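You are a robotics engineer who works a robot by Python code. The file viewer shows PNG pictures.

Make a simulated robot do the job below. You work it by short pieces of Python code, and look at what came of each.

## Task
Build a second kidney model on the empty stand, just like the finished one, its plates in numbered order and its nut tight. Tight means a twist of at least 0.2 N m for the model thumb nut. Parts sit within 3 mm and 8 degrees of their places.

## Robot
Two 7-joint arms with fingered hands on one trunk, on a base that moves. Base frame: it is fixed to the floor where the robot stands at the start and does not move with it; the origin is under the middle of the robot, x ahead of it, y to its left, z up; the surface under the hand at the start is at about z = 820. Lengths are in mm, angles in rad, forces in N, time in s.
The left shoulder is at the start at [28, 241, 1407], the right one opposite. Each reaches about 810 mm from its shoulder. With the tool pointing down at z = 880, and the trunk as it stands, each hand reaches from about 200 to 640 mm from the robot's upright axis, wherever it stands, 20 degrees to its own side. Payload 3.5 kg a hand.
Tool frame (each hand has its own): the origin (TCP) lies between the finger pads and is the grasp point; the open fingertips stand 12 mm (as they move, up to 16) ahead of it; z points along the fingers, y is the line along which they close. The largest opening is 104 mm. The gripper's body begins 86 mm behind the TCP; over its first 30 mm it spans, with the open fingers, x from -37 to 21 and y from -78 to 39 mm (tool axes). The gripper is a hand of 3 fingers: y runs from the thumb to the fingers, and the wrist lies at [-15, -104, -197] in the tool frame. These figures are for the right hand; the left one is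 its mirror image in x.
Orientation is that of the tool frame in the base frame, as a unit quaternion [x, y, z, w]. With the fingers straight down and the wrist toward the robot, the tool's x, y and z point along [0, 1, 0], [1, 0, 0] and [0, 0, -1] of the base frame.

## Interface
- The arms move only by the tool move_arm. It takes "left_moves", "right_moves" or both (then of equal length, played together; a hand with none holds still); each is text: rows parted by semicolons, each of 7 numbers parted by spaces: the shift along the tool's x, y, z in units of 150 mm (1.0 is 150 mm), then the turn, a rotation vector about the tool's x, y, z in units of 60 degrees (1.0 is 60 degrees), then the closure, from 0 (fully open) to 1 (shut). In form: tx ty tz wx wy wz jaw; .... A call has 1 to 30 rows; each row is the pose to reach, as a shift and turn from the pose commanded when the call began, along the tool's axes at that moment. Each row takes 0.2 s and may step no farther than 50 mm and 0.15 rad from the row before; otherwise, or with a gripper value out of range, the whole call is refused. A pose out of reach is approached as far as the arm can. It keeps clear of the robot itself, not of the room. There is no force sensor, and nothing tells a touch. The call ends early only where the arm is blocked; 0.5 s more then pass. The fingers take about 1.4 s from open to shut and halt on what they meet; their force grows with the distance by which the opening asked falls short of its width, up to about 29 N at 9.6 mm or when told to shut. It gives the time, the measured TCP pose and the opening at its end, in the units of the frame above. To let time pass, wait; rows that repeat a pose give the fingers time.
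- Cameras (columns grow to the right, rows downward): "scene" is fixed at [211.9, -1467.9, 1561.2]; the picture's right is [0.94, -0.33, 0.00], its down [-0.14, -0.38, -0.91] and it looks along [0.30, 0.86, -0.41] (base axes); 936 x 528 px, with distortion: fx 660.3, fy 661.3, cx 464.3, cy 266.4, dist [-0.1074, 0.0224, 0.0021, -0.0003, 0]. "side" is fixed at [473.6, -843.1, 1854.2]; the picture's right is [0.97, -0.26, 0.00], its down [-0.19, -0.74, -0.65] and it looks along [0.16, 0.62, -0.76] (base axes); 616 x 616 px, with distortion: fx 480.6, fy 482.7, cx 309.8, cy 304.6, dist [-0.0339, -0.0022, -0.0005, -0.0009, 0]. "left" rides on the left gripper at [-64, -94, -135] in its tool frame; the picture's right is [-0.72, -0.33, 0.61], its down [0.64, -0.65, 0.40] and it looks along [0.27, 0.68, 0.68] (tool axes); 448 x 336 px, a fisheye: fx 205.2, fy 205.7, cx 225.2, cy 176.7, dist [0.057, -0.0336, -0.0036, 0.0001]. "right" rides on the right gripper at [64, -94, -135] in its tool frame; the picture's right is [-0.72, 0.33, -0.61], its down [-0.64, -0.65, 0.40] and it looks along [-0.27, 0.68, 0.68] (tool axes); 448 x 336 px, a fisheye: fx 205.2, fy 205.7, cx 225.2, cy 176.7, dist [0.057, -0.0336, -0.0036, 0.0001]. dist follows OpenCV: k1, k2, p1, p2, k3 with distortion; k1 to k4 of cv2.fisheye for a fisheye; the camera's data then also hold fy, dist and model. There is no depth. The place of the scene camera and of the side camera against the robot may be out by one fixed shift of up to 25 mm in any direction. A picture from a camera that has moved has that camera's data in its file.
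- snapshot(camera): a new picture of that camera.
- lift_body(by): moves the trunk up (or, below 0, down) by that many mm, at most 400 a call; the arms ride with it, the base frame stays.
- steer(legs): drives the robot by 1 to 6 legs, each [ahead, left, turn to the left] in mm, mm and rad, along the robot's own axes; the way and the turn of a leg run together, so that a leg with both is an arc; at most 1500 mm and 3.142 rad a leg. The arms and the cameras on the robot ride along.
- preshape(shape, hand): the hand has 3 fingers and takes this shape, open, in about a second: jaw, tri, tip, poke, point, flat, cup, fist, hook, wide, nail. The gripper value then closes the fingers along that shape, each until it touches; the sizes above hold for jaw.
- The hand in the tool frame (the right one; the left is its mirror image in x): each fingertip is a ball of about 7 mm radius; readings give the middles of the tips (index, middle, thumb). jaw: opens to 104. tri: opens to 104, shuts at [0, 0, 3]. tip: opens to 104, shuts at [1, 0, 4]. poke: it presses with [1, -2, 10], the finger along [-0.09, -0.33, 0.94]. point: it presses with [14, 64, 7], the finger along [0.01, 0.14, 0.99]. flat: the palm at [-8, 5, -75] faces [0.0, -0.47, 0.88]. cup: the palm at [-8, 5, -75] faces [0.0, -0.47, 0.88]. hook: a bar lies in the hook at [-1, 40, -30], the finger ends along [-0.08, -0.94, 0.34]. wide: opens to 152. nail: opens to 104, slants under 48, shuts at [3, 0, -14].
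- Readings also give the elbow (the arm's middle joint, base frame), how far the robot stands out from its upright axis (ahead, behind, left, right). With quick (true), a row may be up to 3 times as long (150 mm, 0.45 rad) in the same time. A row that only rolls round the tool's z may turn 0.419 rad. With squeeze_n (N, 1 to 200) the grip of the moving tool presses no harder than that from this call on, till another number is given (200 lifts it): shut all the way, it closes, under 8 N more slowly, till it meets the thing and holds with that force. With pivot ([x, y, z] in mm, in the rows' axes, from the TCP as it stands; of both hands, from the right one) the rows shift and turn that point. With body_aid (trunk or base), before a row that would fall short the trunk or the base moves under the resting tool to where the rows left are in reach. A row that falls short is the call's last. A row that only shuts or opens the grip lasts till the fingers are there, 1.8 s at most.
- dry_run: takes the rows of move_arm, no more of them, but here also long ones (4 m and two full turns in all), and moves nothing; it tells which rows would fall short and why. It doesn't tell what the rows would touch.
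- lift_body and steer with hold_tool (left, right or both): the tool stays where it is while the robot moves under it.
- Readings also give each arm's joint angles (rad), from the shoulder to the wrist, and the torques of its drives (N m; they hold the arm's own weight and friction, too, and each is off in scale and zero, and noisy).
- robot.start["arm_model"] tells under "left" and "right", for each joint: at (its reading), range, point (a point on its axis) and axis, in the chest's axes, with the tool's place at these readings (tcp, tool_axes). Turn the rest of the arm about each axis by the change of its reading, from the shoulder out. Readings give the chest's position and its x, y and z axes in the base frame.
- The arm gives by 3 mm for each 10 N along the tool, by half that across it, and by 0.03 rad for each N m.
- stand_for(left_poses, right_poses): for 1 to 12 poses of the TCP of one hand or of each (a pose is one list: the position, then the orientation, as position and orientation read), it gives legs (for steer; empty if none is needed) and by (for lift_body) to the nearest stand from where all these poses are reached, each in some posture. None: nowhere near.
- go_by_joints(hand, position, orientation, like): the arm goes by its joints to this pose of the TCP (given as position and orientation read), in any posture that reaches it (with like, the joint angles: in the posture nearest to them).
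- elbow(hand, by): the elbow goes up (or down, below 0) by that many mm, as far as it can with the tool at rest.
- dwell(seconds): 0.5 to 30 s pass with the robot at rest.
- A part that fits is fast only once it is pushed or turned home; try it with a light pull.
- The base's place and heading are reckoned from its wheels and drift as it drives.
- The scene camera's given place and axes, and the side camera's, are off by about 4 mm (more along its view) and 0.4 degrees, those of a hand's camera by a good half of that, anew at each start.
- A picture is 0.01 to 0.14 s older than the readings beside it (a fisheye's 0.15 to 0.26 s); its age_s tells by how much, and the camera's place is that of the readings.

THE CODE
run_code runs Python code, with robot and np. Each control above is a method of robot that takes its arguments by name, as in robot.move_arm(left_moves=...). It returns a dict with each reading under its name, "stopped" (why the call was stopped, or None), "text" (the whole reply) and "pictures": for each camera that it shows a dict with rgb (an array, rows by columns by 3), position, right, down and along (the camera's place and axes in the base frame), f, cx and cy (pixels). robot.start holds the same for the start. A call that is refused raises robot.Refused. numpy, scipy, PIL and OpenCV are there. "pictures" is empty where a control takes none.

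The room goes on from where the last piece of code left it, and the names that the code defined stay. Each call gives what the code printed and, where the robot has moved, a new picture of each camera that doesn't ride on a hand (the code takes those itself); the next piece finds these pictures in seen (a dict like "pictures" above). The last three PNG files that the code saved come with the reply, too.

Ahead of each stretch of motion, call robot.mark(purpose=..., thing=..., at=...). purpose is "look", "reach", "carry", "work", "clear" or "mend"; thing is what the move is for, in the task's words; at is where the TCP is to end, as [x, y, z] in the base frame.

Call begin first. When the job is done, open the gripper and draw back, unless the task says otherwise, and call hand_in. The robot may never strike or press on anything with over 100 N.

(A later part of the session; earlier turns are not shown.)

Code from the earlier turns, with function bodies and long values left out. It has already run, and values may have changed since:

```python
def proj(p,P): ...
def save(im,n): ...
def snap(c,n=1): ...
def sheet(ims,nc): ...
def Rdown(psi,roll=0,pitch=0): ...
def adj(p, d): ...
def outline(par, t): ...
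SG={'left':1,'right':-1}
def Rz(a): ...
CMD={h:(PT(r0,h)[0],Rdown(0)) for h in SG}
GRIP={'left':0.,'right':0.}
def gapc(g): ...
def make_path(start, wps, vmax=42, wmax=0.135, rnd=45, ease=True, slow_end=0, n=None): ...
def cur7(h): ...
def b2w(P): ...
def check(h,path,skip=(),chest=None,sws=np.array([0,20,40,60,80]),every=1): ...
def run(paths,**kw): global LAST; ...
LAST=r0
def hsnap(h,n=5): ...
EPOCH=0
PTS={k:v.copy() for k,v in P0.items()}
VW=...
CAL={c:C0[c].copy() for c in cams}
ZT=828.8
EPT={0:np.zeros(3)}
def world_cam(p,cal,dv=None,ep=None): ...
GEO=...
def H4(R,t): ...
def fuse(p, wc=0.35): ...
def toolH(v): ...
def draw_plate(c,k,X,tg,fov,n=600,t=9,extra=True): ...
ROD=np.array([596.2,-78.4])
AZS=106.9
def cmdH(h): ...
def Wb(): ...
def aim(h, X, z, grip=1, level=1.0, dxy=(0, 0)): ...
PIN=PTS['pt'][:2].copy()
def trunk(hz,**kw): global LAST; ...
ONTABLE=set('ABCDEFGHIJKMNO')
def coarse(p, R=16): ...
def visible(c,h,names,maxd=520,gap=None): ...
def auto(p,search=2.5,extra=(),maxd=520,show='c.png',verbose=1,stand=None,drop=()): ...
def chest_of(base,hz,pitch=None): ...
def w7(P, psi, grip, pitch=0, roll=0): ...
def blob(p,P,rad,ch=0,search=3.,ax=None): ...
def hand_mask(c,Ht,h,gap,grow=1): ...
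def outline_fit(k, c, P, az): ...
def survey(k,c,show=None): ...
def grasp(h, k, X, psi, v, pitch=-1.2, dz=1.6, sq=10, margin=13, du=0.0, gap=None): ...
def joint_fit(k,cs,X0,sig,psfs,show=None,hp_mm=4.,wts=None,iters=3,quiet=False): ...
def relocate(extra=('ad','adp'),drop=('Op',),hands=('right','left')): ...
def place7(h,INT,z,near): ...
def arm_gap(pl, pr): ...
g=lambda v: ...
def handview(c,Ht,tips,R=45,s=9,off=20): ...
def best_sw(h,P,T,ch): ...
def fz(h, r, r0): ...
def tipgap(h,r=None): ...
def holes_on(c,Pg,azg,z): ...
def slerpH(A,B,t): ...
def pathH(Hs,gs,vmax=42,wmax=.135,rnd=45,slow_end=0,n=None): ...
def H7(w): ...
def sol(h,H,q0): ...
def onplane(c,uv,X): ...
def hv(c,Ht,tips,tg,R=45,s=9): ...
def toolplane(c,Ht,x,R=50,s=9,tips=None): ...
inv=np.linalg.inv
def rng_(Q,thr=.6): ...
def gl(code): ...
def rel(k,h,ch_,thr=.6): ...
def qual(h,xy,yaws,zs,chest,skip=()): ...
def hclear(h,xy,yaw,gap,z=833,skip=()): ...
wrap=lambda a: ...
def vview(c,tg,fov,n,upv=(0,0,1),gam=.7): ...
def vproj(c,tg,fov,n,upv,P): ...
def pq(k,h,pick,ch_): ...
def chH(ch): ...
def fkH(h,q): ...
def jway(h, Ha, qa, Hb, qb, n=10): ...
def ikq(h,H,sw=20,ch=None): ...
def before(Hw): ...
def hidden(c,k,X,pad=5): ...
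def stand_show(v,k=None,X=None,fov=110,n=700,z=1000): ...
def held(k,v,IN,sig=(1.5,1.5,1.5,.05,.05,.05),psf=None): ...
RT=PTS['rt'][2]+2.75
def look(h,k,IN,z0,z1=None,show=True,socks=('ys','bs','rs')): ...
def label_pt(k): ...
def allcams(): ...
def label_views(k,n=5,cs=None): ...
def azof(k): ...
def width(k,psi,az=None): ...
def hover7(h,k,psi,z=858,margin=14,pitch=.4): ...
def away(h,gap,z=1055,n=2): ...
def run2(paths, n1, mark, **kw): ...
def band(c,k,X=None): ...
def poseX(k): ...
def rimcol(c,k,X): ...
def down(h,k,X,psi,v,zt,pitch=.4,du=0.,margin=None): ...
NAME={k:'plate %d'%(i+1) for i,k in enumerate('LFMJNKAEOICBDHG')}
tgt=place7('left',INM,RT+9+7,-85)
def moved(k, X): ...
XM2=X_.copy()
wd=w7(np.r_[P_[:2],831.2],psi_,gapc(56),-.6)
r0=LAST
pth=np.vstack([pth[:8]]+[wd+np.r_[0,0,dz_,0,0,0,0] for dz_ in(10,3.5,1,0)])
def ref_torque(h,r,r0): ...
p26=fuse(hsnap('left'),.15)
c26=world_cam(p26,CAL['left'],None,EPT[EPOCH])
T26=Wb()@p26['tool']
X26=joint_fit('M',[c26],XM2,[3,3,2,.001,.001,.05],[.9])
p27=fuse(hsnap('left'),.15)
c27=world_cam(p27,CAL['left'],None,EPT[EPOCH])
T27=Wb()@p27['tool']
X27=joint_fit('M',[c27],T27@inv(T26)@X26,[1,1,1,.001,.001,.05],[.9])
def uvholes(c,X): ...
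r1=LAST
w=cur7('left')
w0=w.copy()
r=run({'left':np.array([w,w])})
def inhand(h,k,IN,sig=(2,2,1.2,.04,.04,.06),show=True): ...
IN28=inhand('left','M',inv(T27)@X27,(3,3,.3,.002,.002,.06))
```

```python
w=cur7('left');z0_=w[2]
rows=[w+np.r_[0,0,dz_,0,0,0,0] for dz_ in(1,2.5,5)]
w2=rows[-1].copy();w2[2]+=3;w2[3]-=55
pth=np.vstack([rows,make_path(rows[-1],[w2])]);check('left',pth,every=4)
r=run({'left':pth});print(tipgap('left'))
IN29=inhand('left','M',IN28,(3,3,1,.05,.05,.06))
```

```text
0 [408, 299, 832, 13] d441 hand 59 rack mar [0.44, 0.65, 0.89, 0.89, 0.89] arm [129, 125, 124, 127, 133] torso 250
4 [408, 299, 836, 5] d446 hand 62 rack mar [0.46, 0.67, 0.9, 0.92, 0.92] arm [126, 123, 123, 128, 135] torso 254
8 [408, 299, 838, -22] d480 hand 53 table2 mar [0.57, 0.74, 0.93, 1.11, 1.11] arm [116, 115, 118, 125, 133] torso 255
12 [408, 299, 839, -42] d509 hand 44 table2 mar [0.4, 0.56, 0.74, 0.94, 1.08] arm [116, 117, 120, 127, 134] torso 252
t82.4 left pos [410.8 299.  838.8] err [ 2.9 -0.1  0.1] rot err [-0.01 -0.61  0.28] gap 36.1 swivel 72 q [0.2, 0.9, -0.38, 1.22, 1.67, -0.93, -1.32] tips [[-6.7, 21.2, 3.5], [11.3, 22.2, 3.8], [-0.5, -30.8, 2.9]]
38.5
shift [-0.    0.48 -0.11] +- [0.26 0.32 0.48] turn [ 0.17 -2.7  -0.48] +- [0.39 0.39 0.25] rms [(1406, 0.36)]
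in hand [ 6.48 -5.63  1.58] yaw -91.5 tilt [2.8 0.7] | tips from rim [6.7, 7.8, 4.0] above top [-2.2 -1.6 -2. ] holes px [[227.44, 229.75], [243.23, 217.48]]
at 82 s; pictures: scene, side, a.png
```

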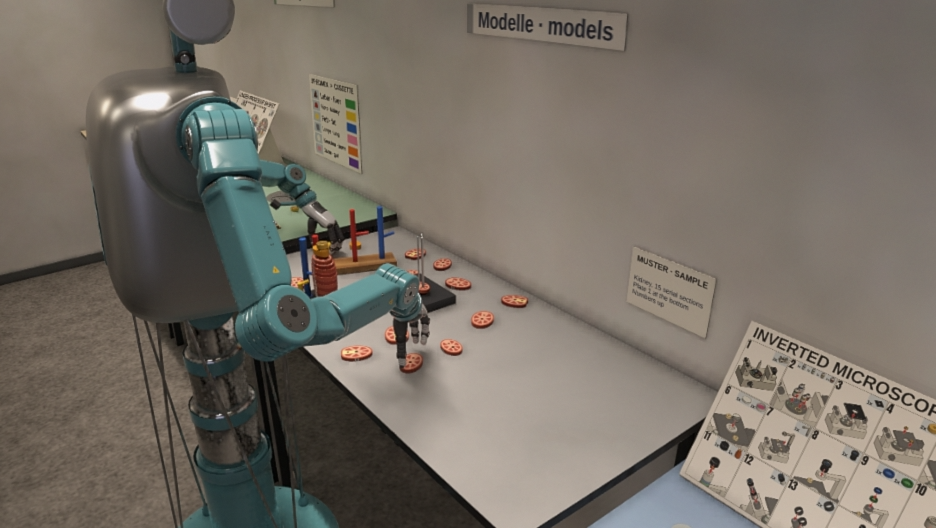

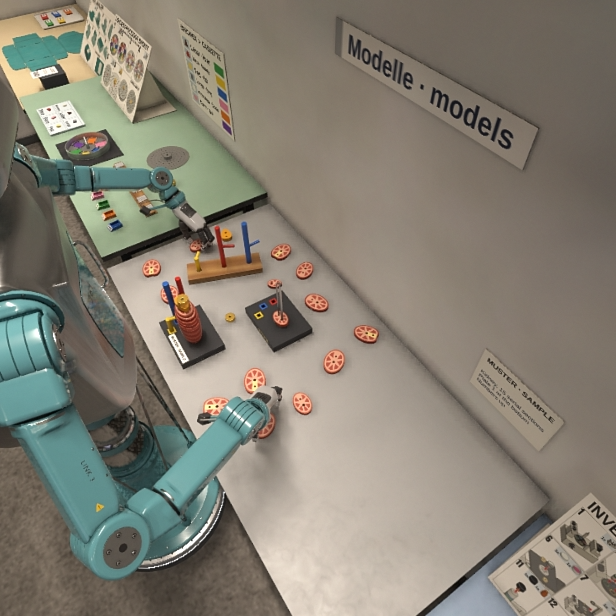

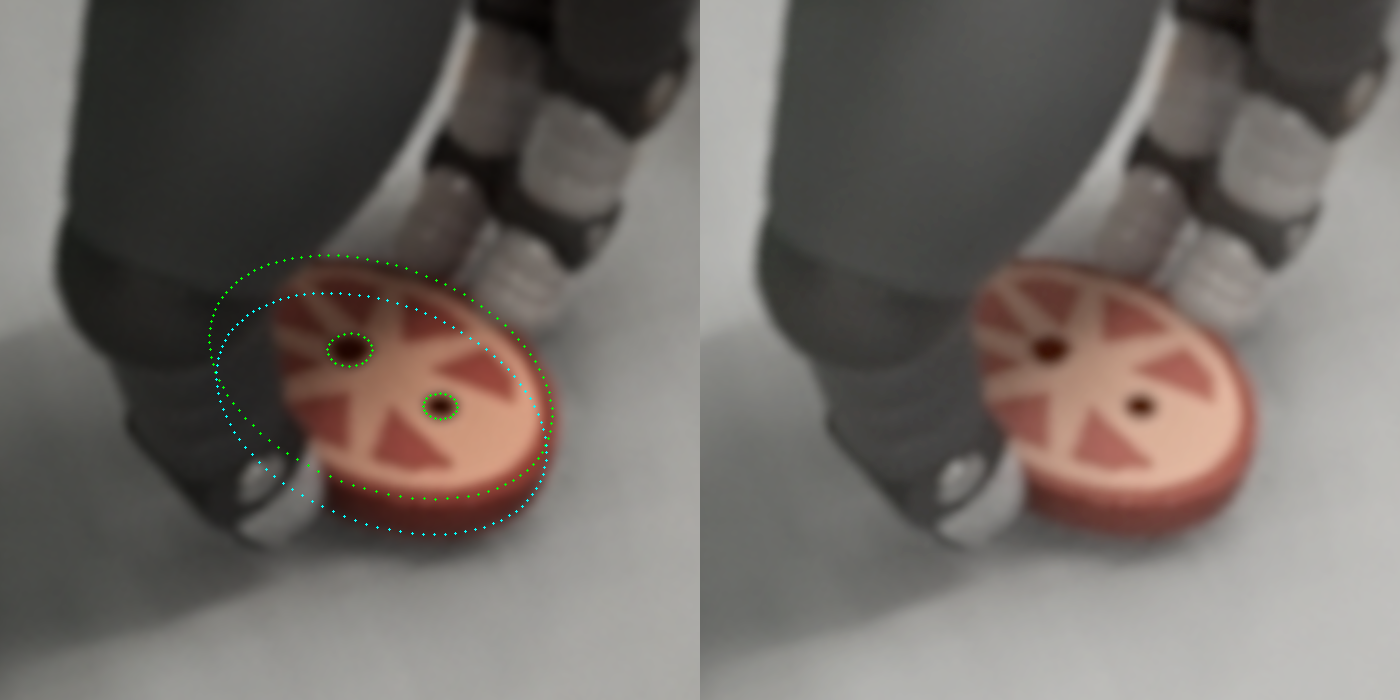

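```python
w=cur7('left');wd=w.copy();wd[2]=831.8
INx=IN29.copy();INx[:3,3]=[5.5,-4.3,3.3]
Xn=Wb()@H7(np.r_[wd[:3]+[2.4,0,0],wd[3:]])@INx;azn=np.degrees(np.arctan2(Xn[1,0],Xn[0,0]));Xn=H4(Rz(np.radians(azn)),[*Xn[:2,3],ZT]);print(Xn[:3,3],azn)
moved('M',Xn)
wo=wd.copy();wo[6]=gapc(62);hv_=hover7('left','M',azn+180,z=848,pitch=-.6);hv_[:2]-=[1.5,-.5]
wu=wo.copy();wu[2]=846;wu[6]=hv_[6]
pth=np.vstack([wd+np.r_[0,0,2.5,0,0,0,0],wd,wd,wo,wo,make_path(wo,[wu,hv_],rnd=10)]);check('left',pth,every=4)
robot.mark(purpose='mend',thing='plate 3',at=[float(x) for x in hv_[:3]])
r=run({'left':pth})
p30=fuse(hsnap('left'));c30=world_cam(p30,CAL['left'],None,EPT[EPOCH])
X30=joint_fit('M',[c30],Xn,[4,4,.01,.001,.001,.1],[.9]);moved('M',X30)
v30=auto(p30,extra=('ad','adp'),drop=['Op'],show='b.png',verbose=1,maxd=480)
sh=[];XM3=survey('M',v30['c'],sh);save(sheet(sh,2),'a.png');print((inv(toolH(v30))@XM3).round(2),toolH(v30)[:3,3]-b2w(CMD['left'][0]))
```

```text
[412.352 304.759 829.382] -133.45292742365302
0 [408, 299, 834, -42] d511 hand 43 table2 mar [0.42, 0.57, 0.75, 0.95, 1.08] arm [112, 113, 117, 123, 130] torso 250
4 [408, 299, 832, -42] d513 hand 33 rack mar [0.42, 0.57, 0.75, 0.95, 1.07] arm [110, 111, 115, 121, 128] torso 249
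8 [408, 300, 846, -20] d472 hand 47 table2 mar [0.56, 0.73, 0.92, 1.06, 1.06] arm [123, 122, 126, 132, 141] torso 258
12 [407, 301, 847, 10] d434 hand 62 rack mar [0.45, 0.67, 0.85, 0.85, 0.85] arm [136, 133, 133, 138, 145] torso 251
16 [407, 302, 848, 40] d415 hand 43 rack mar [0.4, 0.64, 0.76, 0.76, 0.76] arm [142, 150, 145, 154, 159] torso 234
18 [407, 302, 848, 47] d414 hand 39 rack mar [0.4, 0.65, 0.76, 0.76, 0.76] arm [137, 144, 144, 159, 164] torso 229
t88.0 left pos [407.3 302.5 848. ] err [0.6 0.4 0. ] rot err [-0.05 -0.48 -0.12] gap 72.9 swivel 37 q [-0.11, 0.46, 0.02, 1.76, 0.01, -1.09, 0.8] tips [[-6.0, 42.9, 3.7], [10.5, 42.9, 4.1], [0.2, -44.6, 2.6]]
shift [-0.24  0.3   0.  ] +- [0.04 0.03 0.  ] turn [0.   0.   0.44] +- [0.   0.   0.14] rms [(1499, 0.23)]
ZT 829.40+-0.59 rms 0.51 rod [ 597.06  -79.59 1004.79] az 107.8 sp 18.06 stand z 844.15 cal {'l': [2.4, -1.7, 4.2], 'r': [0.3, 0.5, 0.3]}
33 left dv [ 0.17 -1.39  0.14] [-0.09 -0.08 -0.17] n 5 0 0 rms 0.76 {'E': [0.4, -0.5]}
epochs {2: ([1.1, -2.2], 0.07), 3: ([0.8, -1.0], -0.14)}
M spacing 18.02 az -132.6 [413.07 302.52 829.4 ] size [59.7 41.9  4.8  0. ] err 0.18 n 65
[[-0.02 -1.   -0.01 -0.18]
 [-1.    0.02  0.01  5.57]
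 [-0.01  0.01 -1.   18.93]
 [ 0.    0.    0.    1.  ]] [ 0.562 -1.591  0.256]
at 88 s; pictures: scene, side, b.png, a.png
```

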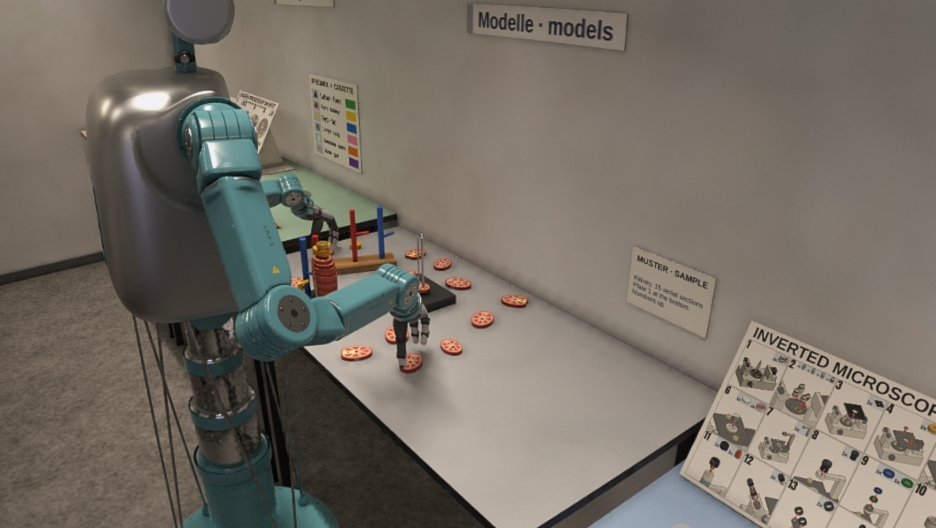

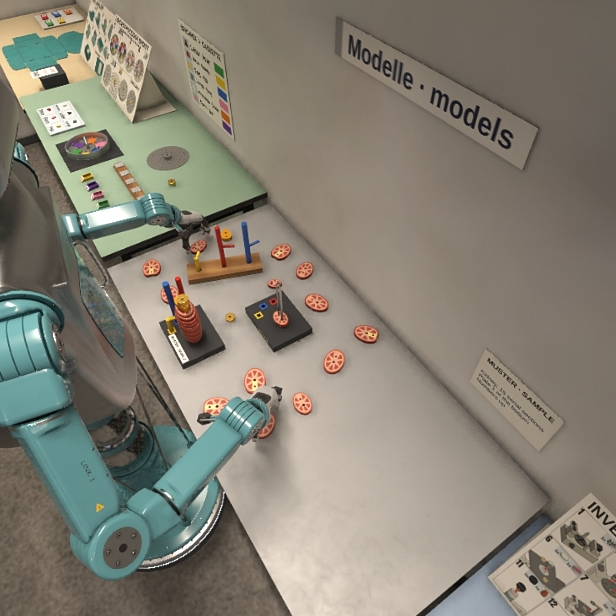

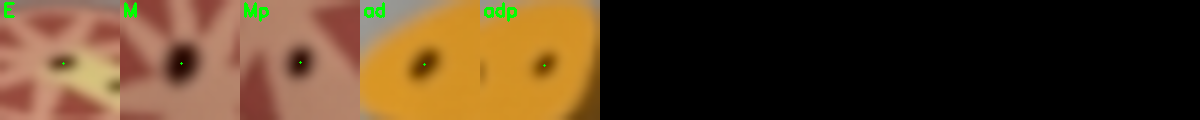

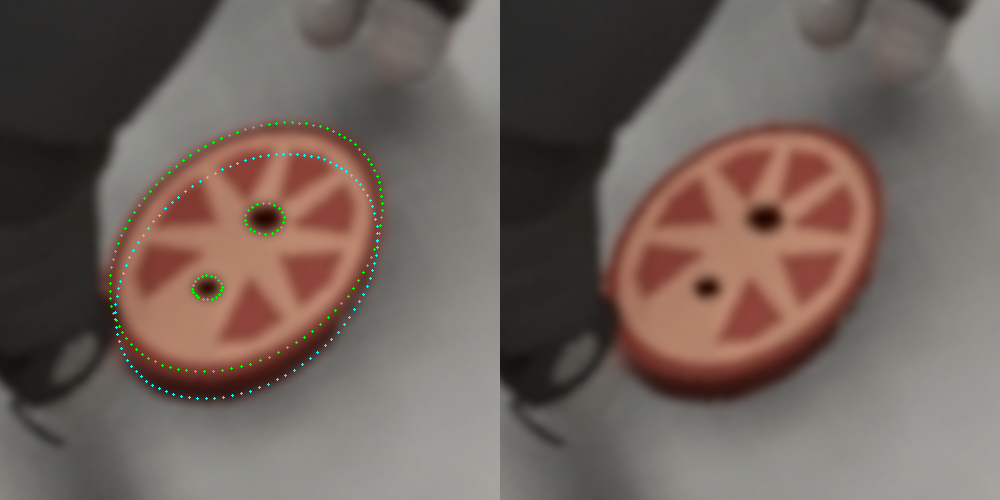

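```python
def gdown(h,k,X,psi,v,zt=10.0,pitch=-.6,yoff=2.5,du=0.,purpose='reach'):
    s=-SG[h];psi=psi+2*s;T=Rdown(psi);C=(X@[GEO[k][2]+du,0,0,1])[:3];P=C+T[:,0]*1.2*s+T[:,1]*yoff;P[2]=ZT-9+zt
    err=toolH(v)[:3,3]-b2w(CMD[h][0]);w=w7(P-err*[.8,.8,.7],psi,GRIP[h],pitch);H_=cur7(h)[2]-w[2]
    dzs=[d for d in(H_*.72,) if d>14]+[min(10,H_*.55),3.5,1,0]
    robot.mark(purpose=purpose,thing=NAME[k],at=[float(x) for x in w[:3]]);r0=LAST
    r=run({h:np.array([w+np.r_[0,0,d,0,0,0,0] for d in dzs])});print('force',fz(h,r,r0),'rise of the error',round(r[h+'_position'][2]-w[2]-(r0[h+'_position'][2]-v['p']['cmd'][0][2]),1));return r0
def gclose(h,k,r0,sq=None,ease=.4):
    w=cur7(h);w[6]=1;w[2]+=ease
    r=run({h:np.array([w,w])},**({} if sq is None else dict(squeeze_n=sq)));print('force',fz(h,r,r0),'tip gap',tipgap(h))
r0=gdown('left','M',XM3,azof('M')+180,v30,purpose='mend')
gclose('left','M',r0)
T_=Wb()@cmdH('left');T_[2,3]=ZT+3.2
IN31=inhand('left','M',inv(T_)@XM3,(4,4,.3,.002,.002,.06))
```

```text
t89.2 left pos [412.4 302.2 831.6] err [ 2.  -1.   1.4] rot err [-0.41 -0.45 -0.08] gap 72.8 swivel 37 q [-0.09, 0.46, 0.0, 1.69, 0.02, -1.03, 0.78] tips [[-6.0, 42.9, 3.7], [10.5, 42.9, 4.1], [1.0, -44.9, 2.4]]
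force [-1.7 -0.9  6. ] rise of the error 1.4
t90.1 left pos [411.  301.2 831.6] err [ 0.6 -2.   1. ] rot err [-0.26 -0.39 -0.08] gap 55.5 swivel 37 q [-0.1, 0.46, 0.0, 1.69, 0.02, -1.03, 0.78] tips [[-5.7, 33.0, 3.6], [10.5, 32.9, 4.5], [0.0, -37.9, 1.8]]
force [-2.2 -2.   5.9] tip gap 56.8
shift [-2.07 -1.82  0.79] +- [0.16 0.11 0.22] turn [ 0.    0.   -0.67] +- [0.   0.   0.13] rms [(1620, 0.24)]
in hand [2.05 3.71 2.45] yaw -178.7 tilt [-0.   0.6] | tips from rim [5.8, 5.9, 7.0] above top [-0.8 -1.7  0.2] holes px [[227.9, 218.48], [235.61, 235.4]]
at 90 s; pictures: scene, side, a.png
```

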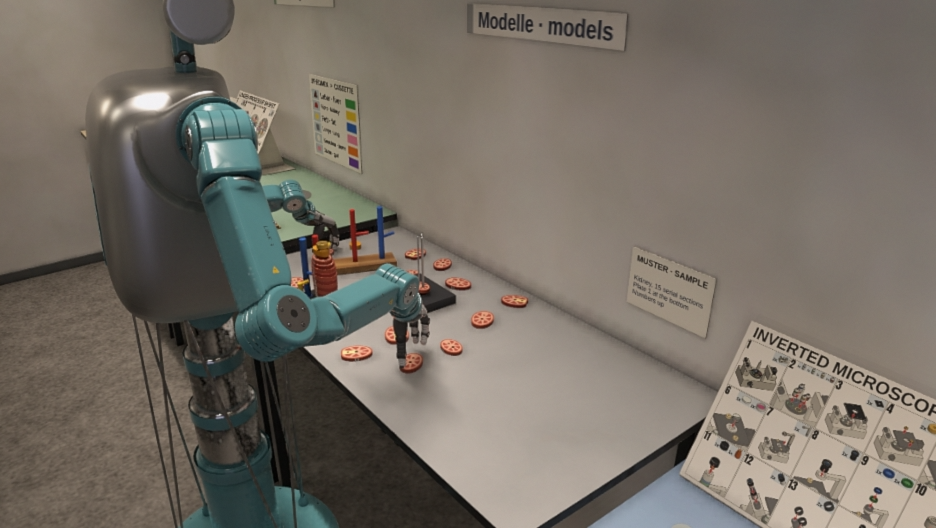

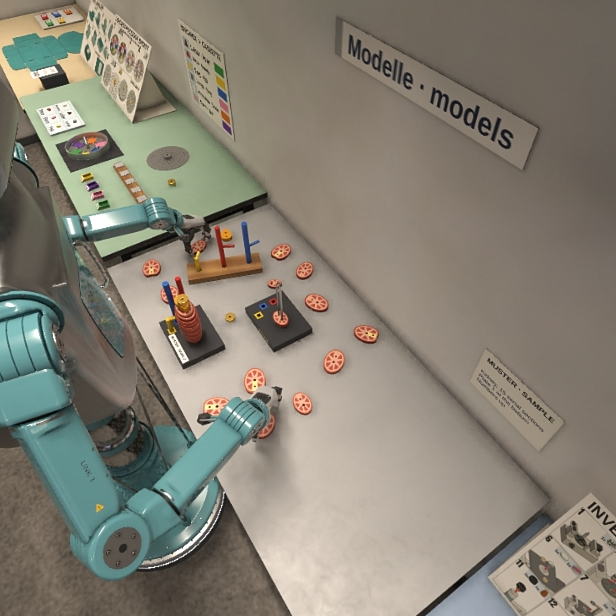

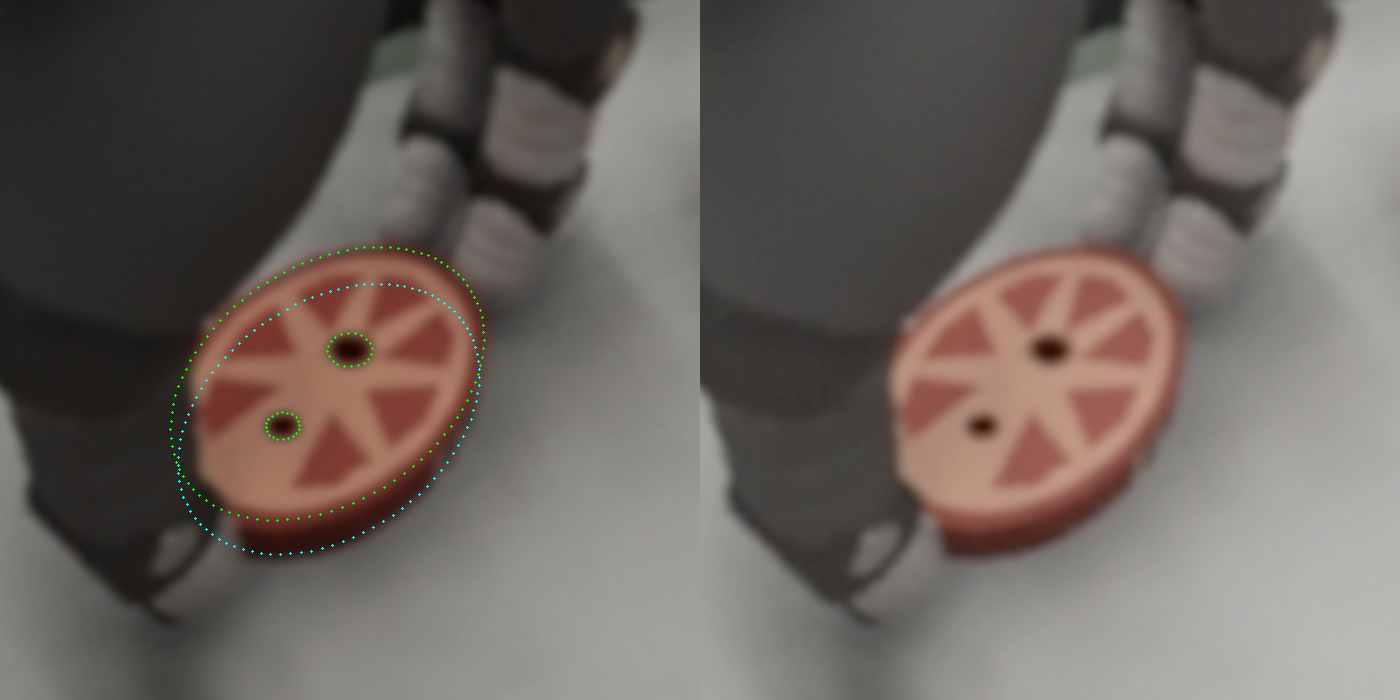

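```python
print(robot.dry_run(left_moves='0 0 0 0 0 0 1')['text'])
w=cur7('left')
robot.mark(purpose='carry',thing='plate 3',at=[float(x) for x in tgt[:3]])
r=run({'left':np.array([w+np.r_[0,0,dz_,0,0,0,0] for dz_ in(.7,1.2,2.2,5,11)])});print(tipgap('left'))
IN32=inhand('left','M',IN31,(3,3,1,.05,.05,.06))
```

```text
every row is in reach
left fingertips at the last pose, as now bent (base frame): [[439.0, 322.0, 827.0], [427.0, 334.0, 827.0], [385.0, 276.0, 828.0]]
t91.6 left pos [410.9 304.3 842.6] err [0.5 1.1 1. ] rot err [-0.16 -0.43 -0.18] gap 53.5 swivel 38 q [-0.1, 0.47, 0.01, 1.73, 0.03, -1.06, 0.78] tips [[-5.8, 32.4, 3.4], [10.5, 32.9, 4.5], [0.6, -37.2, 3.5]]
55.8
shift [ 0.58 -0.1   0.72] +- [0.31 0.21 0.42] turn [-0.58  0.46  0.13] +- [0.37 0.33 0.18] rms [(1599, 0.24)]
in hand [2.13 3.13 1.72] yaw -178.5 tilt [-0.6  0.2] | tips from rim [5.9, 6.3, 5.7] above top [-1.5 -2.8 -1.9] holes px [[227.54, 218.84], [235.4, 235.87]]
at 92 s; pictures: scene, side, a.png
```

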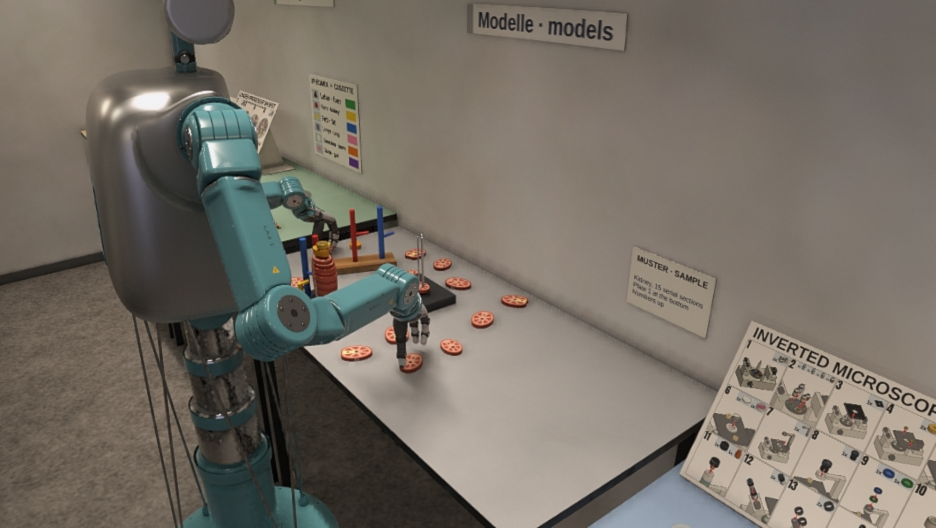

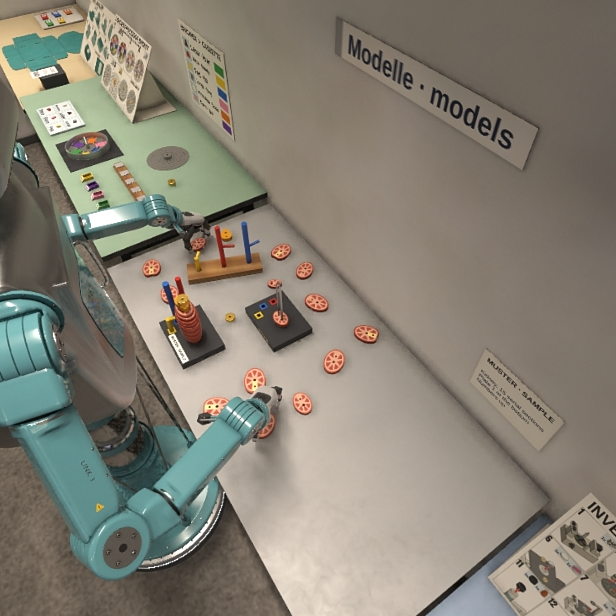

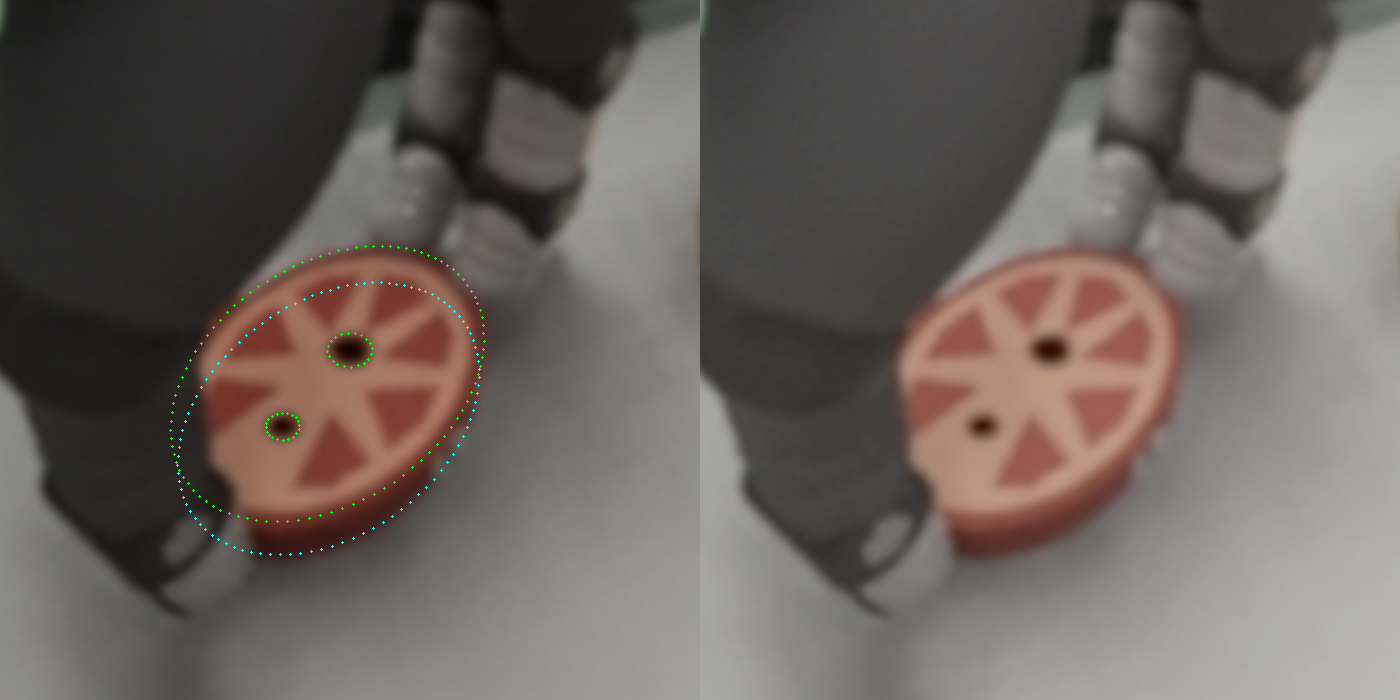

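```python
def carry_path(h,IN,near,zc=1048,gapz=7,th=9,via=None,f1=.3):
    tgt=place7(h,IN,RT+th+gapz,near);w0=cur7(h);a=w0.copy();a[2]=zc;a[3]+=(tgt[3]-w0[3])*f1;a[4:6]=(w0[4:6]+tgt[4:6])/2;b=tgt.copy();b[2]=max(zc,tgt[2]+18)
    return make_path(w0,[a]+(via or [])+[b,tgt],rnd=50,slow_end=3),tgt
pth,tgt=carry_path('left',IN32,-72);check('left',pth,every=2);print(len(pth),tgt,arm_gap(tgt,cur7('right')))
```

```text
0 [410, 303, 858, 43] d410 hand 51 table2 mar [0.41, 0.65, 0.74, 0.74, 0.74] arm [141, 152, 145, 164, 169] torso 234
2 [410, 303, 928, 31] d370 hand 79 table2 mar [0.44, 0.55, 0.55, 0.55, 0.55] arm [140, 149, 150, 190, 221] torso 248
4 [411, 303, 1009, 16] d343 hand 113 red mar [0.32, 0.43, 0.43, 0.43, 0.43] arm [139, 142, 160, 217, 285] torso 246
6 [429, 266, 1048, 2] d336 hand 88 red mar [0.15, 0.32, 0.4, 0.4, 0.4] arm [143, 148, 170, 231, 296] torso 232
8 [461, 198, 1048, -13] d342 hand 45 red mar [0.12, 0.3, 0.43, 0.43, 0.43] arm [122, 156, 172, 231, 264] torso 211
10 [494, 131, 1048, -28] d361 hand 63 red mar [0.12, 0.31, 0.51, 0.51, 0.51] arm [98, 169, 181, 220, 234] torso 204
12 [527, 63, 1048, -43] d395 hand 114 blue mar [0.13, 0.32, 0.55, 0.66, 0.66] arm [76, 139, 186, 201, 214] torso 211
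14 [559, -4, 1048, -58] d441 hand 68 pin mar [0.17, 0.34, 0.56, 0.8, 0.89] arm [64, 112, 171, 193, 214] torso 228
16 [589, -66, 1045, -72] d494 hand 25 rod mar [0.23, 0.38, 0.57, 0.73, 0.8] arm [77, 106, 151, 191, 213] torso 195
18 [594, -75, 1025, -73] d506 hand 7 rod mar [0.23, 0.41, 0.57, 0.69, 0.75] arm [77, 103, 144, 184, 208] torso 187
19 [ 593.545  -74.742 1025.285  -73.472   -0.595   -0.157    1.   ] 211.53743310955812
at 92 s; pictures: none, as the robot has not moved
```

```python
robot.mark(purpose='carry',thing='plate 3',at=[float(tgt[0]),float(tgt[1]),941.])
r=run({'left':pth});print(tipgap('left'));ONTABLE.discard('M')
v33,X33,IN33=look('left','M',IN32,868)
```

```text
t95.7 left pos [ 594.7  -76.9 1026.9] err [ 1.2 -2.2  1.6] rot err [-0.05 -0.35  0.02] gap 53.5 swivel 41 q [0.96, 0.18, -0.78, 1.24, 1.18, -1.38, -0.78] tips [[-6.3, 32.9, 4.3], [11.3, 33.3, 3.2], [0.0, -35.8, 3.4]]
54.9
ZT 829.37+-0.58 rms 0.51 rod [ 597.38  -79.23 1004.75] az 107.9 sp 18.05 stand z 844.13 cal {'l': [2.0, -1.7, 4.6], 'r': [0.2, 0.1, 0.6]}
34 left dv [ 0.27 -0.29  0.5 ] [-0.05  0.01 -0.01] n 11 3 11 rms 0.59 {}
epochs {2: ([1.0, -2.2], 0.07), 3: ([1.4, -1.2], -0.14)}
shift [-0.07  0.1   0.83] +- [0.36 0.24 0.51] turn [ 0.63 -1.4   0.27] +- [0.41 0.38 0.2 ] rms [(1394, 0.59)]
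in hand [2.02 3.21 0.89] tilt in hand [0.1 1.5] | hole - rod [ 0.89 -2.09] z top 1025.5 turn [1.04 0.82 0.27] tool-cmd [ 0.65 -1.46  1.07]
at 96 s; pictures: scene, side, b.png, a.png
```

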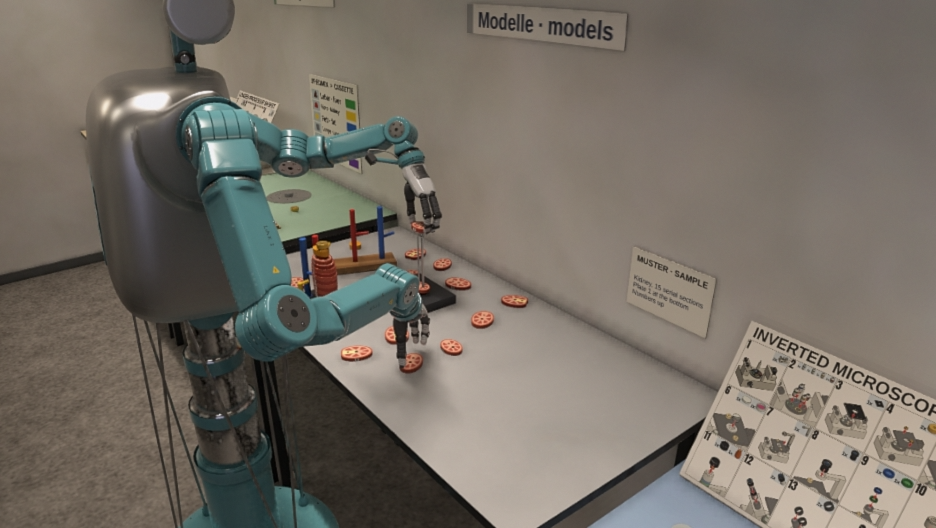

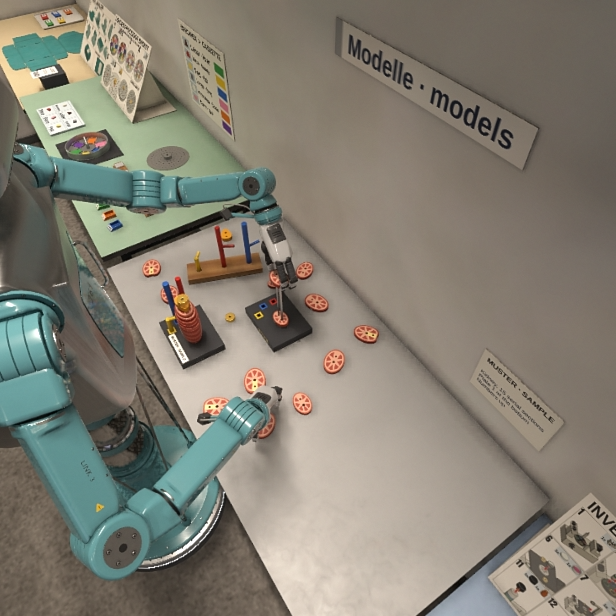

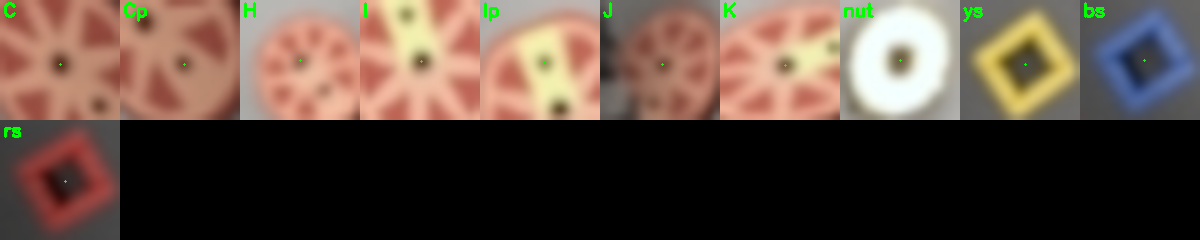

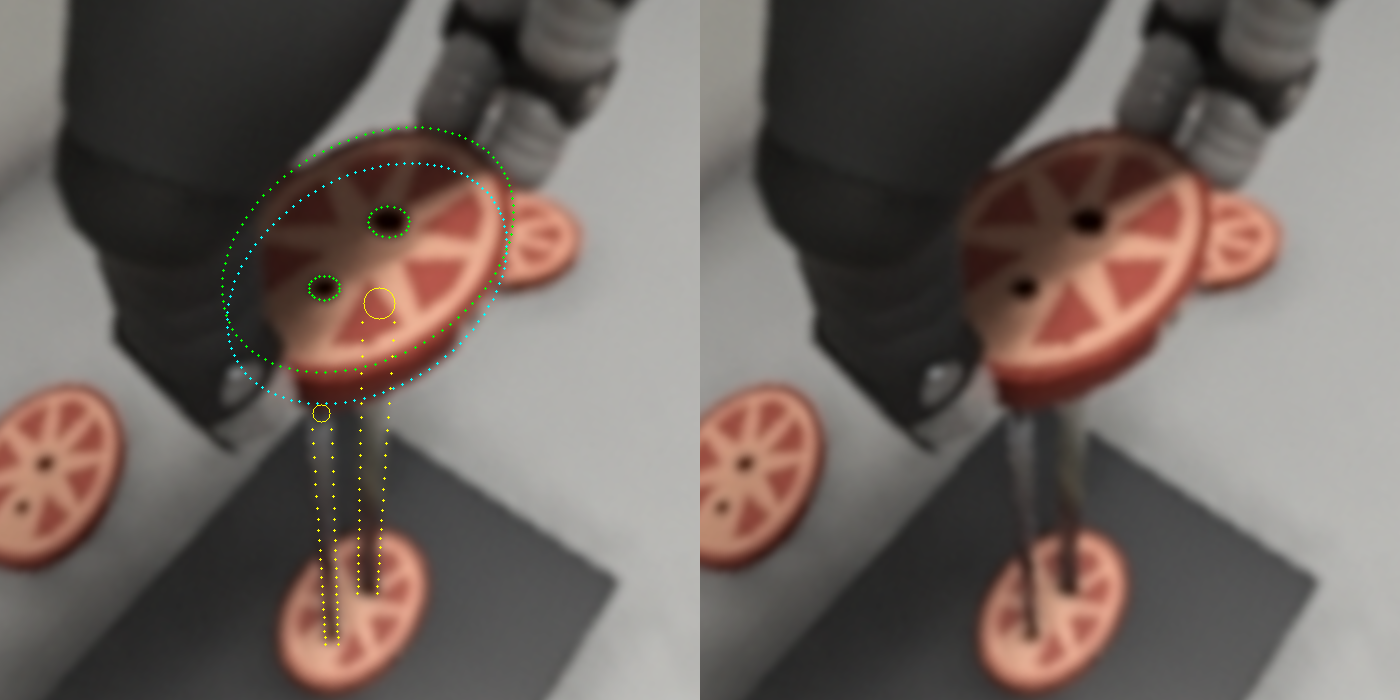

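```python
def tipfix(h,k,v,IN,wt=.5):
    # slide the fit along the camera's ray so that thumb and fingers stand equally far from the rim
    T=toolH(v);cam=(inv(T)@np.r_[v['c']['position'],1])[:3];d=IN[:3,3]-cam;d/=np.linalg.norm(d);ol=outline((0,0,0,GEO[k][0]/2,GEO[k][1]/2,GEO[k][2],GEO[k][3]),np.linspace(0,6.283,720));best=[]
    for s in np.arange(-4,4.01,.1):
        J=IN.copy();J[:3,3]+=d*s;t=np.c_[np.array(LAST[h+'_fingertips']),np.ones(3)]@inv(J).T;e=[np.linalg.norm(ol-q[:2],axis=1).min() for q in t];best.append((abs((e[0]+e[1])/2-e[2]-.2),s,e))
    _,s,e=min(best);J=IN.copy();J[:3,3]+=d*s*wt;X=T@J;print('ray shift %.1f'%s,np.round(e,1),'in hand',J[:3,3].round(2),'hole - rod',(X[:2,3]-ROD).round(2));return X,J
def thread(h,k,X,zend=941,level=.5,th=9,dxy=(0,0)):
    w1=aim(h,X,RT+th,level=level,dxy=dxy);z0=w1[2];zp=z0-(RT-PTS['pt'][2]-1.9)
    zs=[z0+2.5,z0-.5,z0-3.5,z0-8,zp+2,zp-1.5,zp-5,zp-11,zp-24,zp-45]
    zs=[z for z in zs if z>zend+9]+[zend+4,zend];r0=LAST
    r=run({h:np.array([np.r_[w1[:2],z,w1[3:]] for z in zs])});print('force',fz(h,r,r0),tipgap(h));return r
def seen_now(h,k,IN):
    p=fuse(hsnap(h));c=world_cam(p,CAL[h],None,EPT[EPOCH]);T=Wb()@p['tool']
    save(sheet([draw_plate(c,k,T@IN,T[:3,3],140,700,extra=False),vview(c,T[:3,3],140,700)],2),'a.png');return p
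X33b,IN33b=tipfix('left','M',v33,IN33)
thread('left','M',X33b);p_=seen_now('left','M',IN33b)
```

```text
ray shift 2.1 [5.8 5.6 5.5] in hand [2.43 3.77 1.68] hole - rod [ 1.43 -2.52]
t98.6 left pos [591.2 -73.1 942.6] err [-0.9 -0.9  1.6] rot err [-0.16 -0.38 -0.15] gap 33.8 swivel 40 q [0.86, 0.15, -0.79, 1.08, 1.17, -1.24, -0.97] tips [[-6.1, 24.8, 5.1], [11.0, 21.9, 4.5], [-0.7, -26.4, 3.1]]
force [-0.7  0.2  2.4] 35.8
at 99 s; pictures: scene, side, a.png
```

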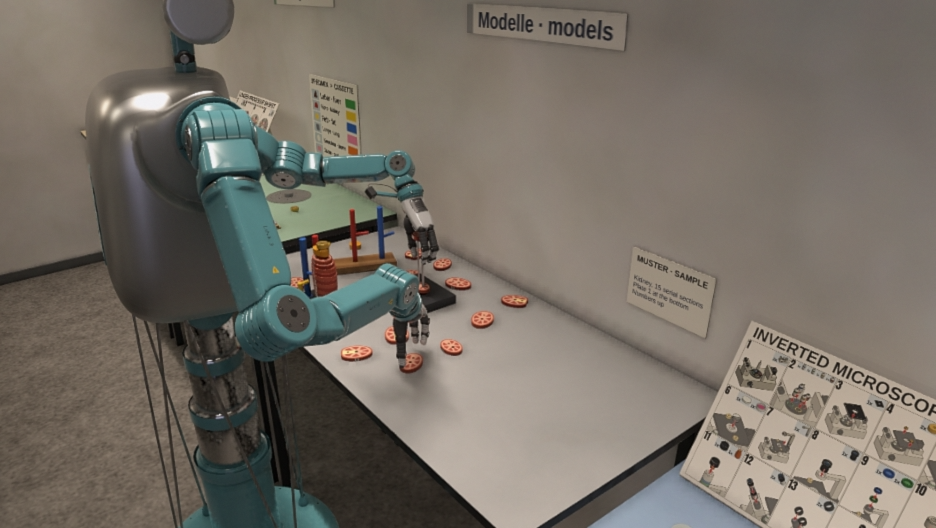

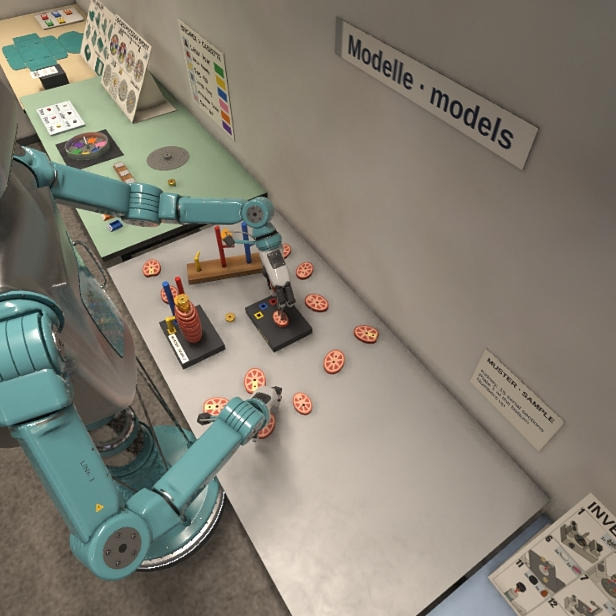

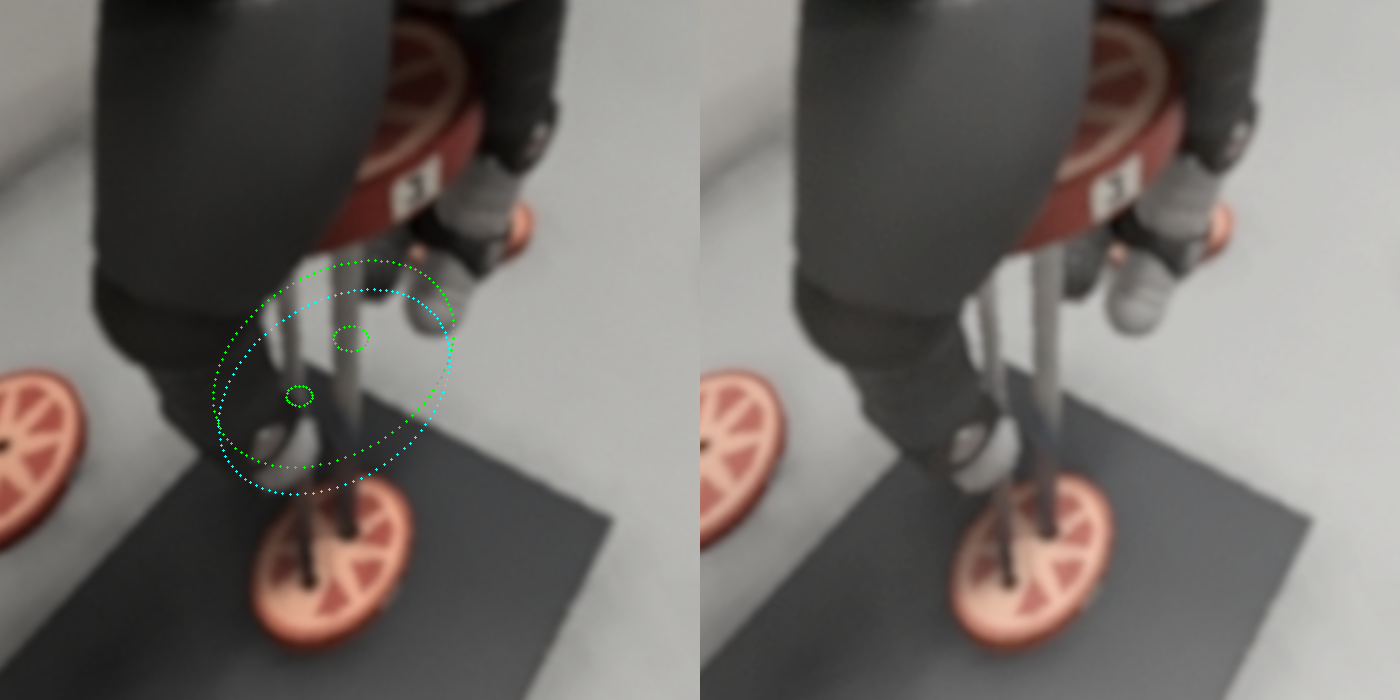

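```python
p34=fuse(hsnap('left',11));hid=[];v34=auto(p34,extra=('ys','bs','rs'),drop=['Op','H','Hp'],stand=dict(z0=868,z1=960,tip=False),show='b.png',maxd=480)
c34=v34['c'];tg=np.r_[ROD,995]
s_=snap('side',9);cd_=adj(s_,CAL['side']);s2=snap('scene',9);cs_=adj(s2,CAL['scene']);pr34=fuse(hsnap('right',11));cr34=world_cam(pr34,CAL['right'],VW[31]['dv'],EPT[EPOCH])
X_=H4(Rz(np.radians(AZS)),[*ROD,999])
vv=dict(c=c34);vs_=dict(c=cs_);vr_=dict(c=cr34)
save(sheet([stand_show(vv,'M',X_,120,600,995),vview(c34,np.r_[(ROD+PIN)/2,995],120,600),stand_show(vr_,'M',X_,120,600,995),vview(cr34,np.r_[(ROD+PIN)/2,995],120,600),stand_show(vs_,'M',X_,120,600,995),vview(cs_,np.r_[(ROD+PIN)/2,995],120,600)],2),'a.png')
print(PTS['pt'],PTS['rt'])
```

```text
ZT 829.36+-0.58 rms 0.54 rod [ 597.61  -79.17 1004.75] az 107.9 sp 18.04 stand z 844.16 cal {'l': [1.8, -1.9, 4.8], 'r': [0.2, -0.1, 0.8]}
35 left dv [-0.01 -0.74  1.63] [-0.02 -0.01 -0.02] n 12 1 9 rms 0.98 {'Jp': [1.6, -0.1]}
epochs {2: ([1.0, -2.2], 0.08), 3: ([1.6, -1.5], -0.13)}
[592.067 -61.995 989.   ] [ 597.609  -79.167 1004.745]
at 99 s; pictures: b.png, a.png
```

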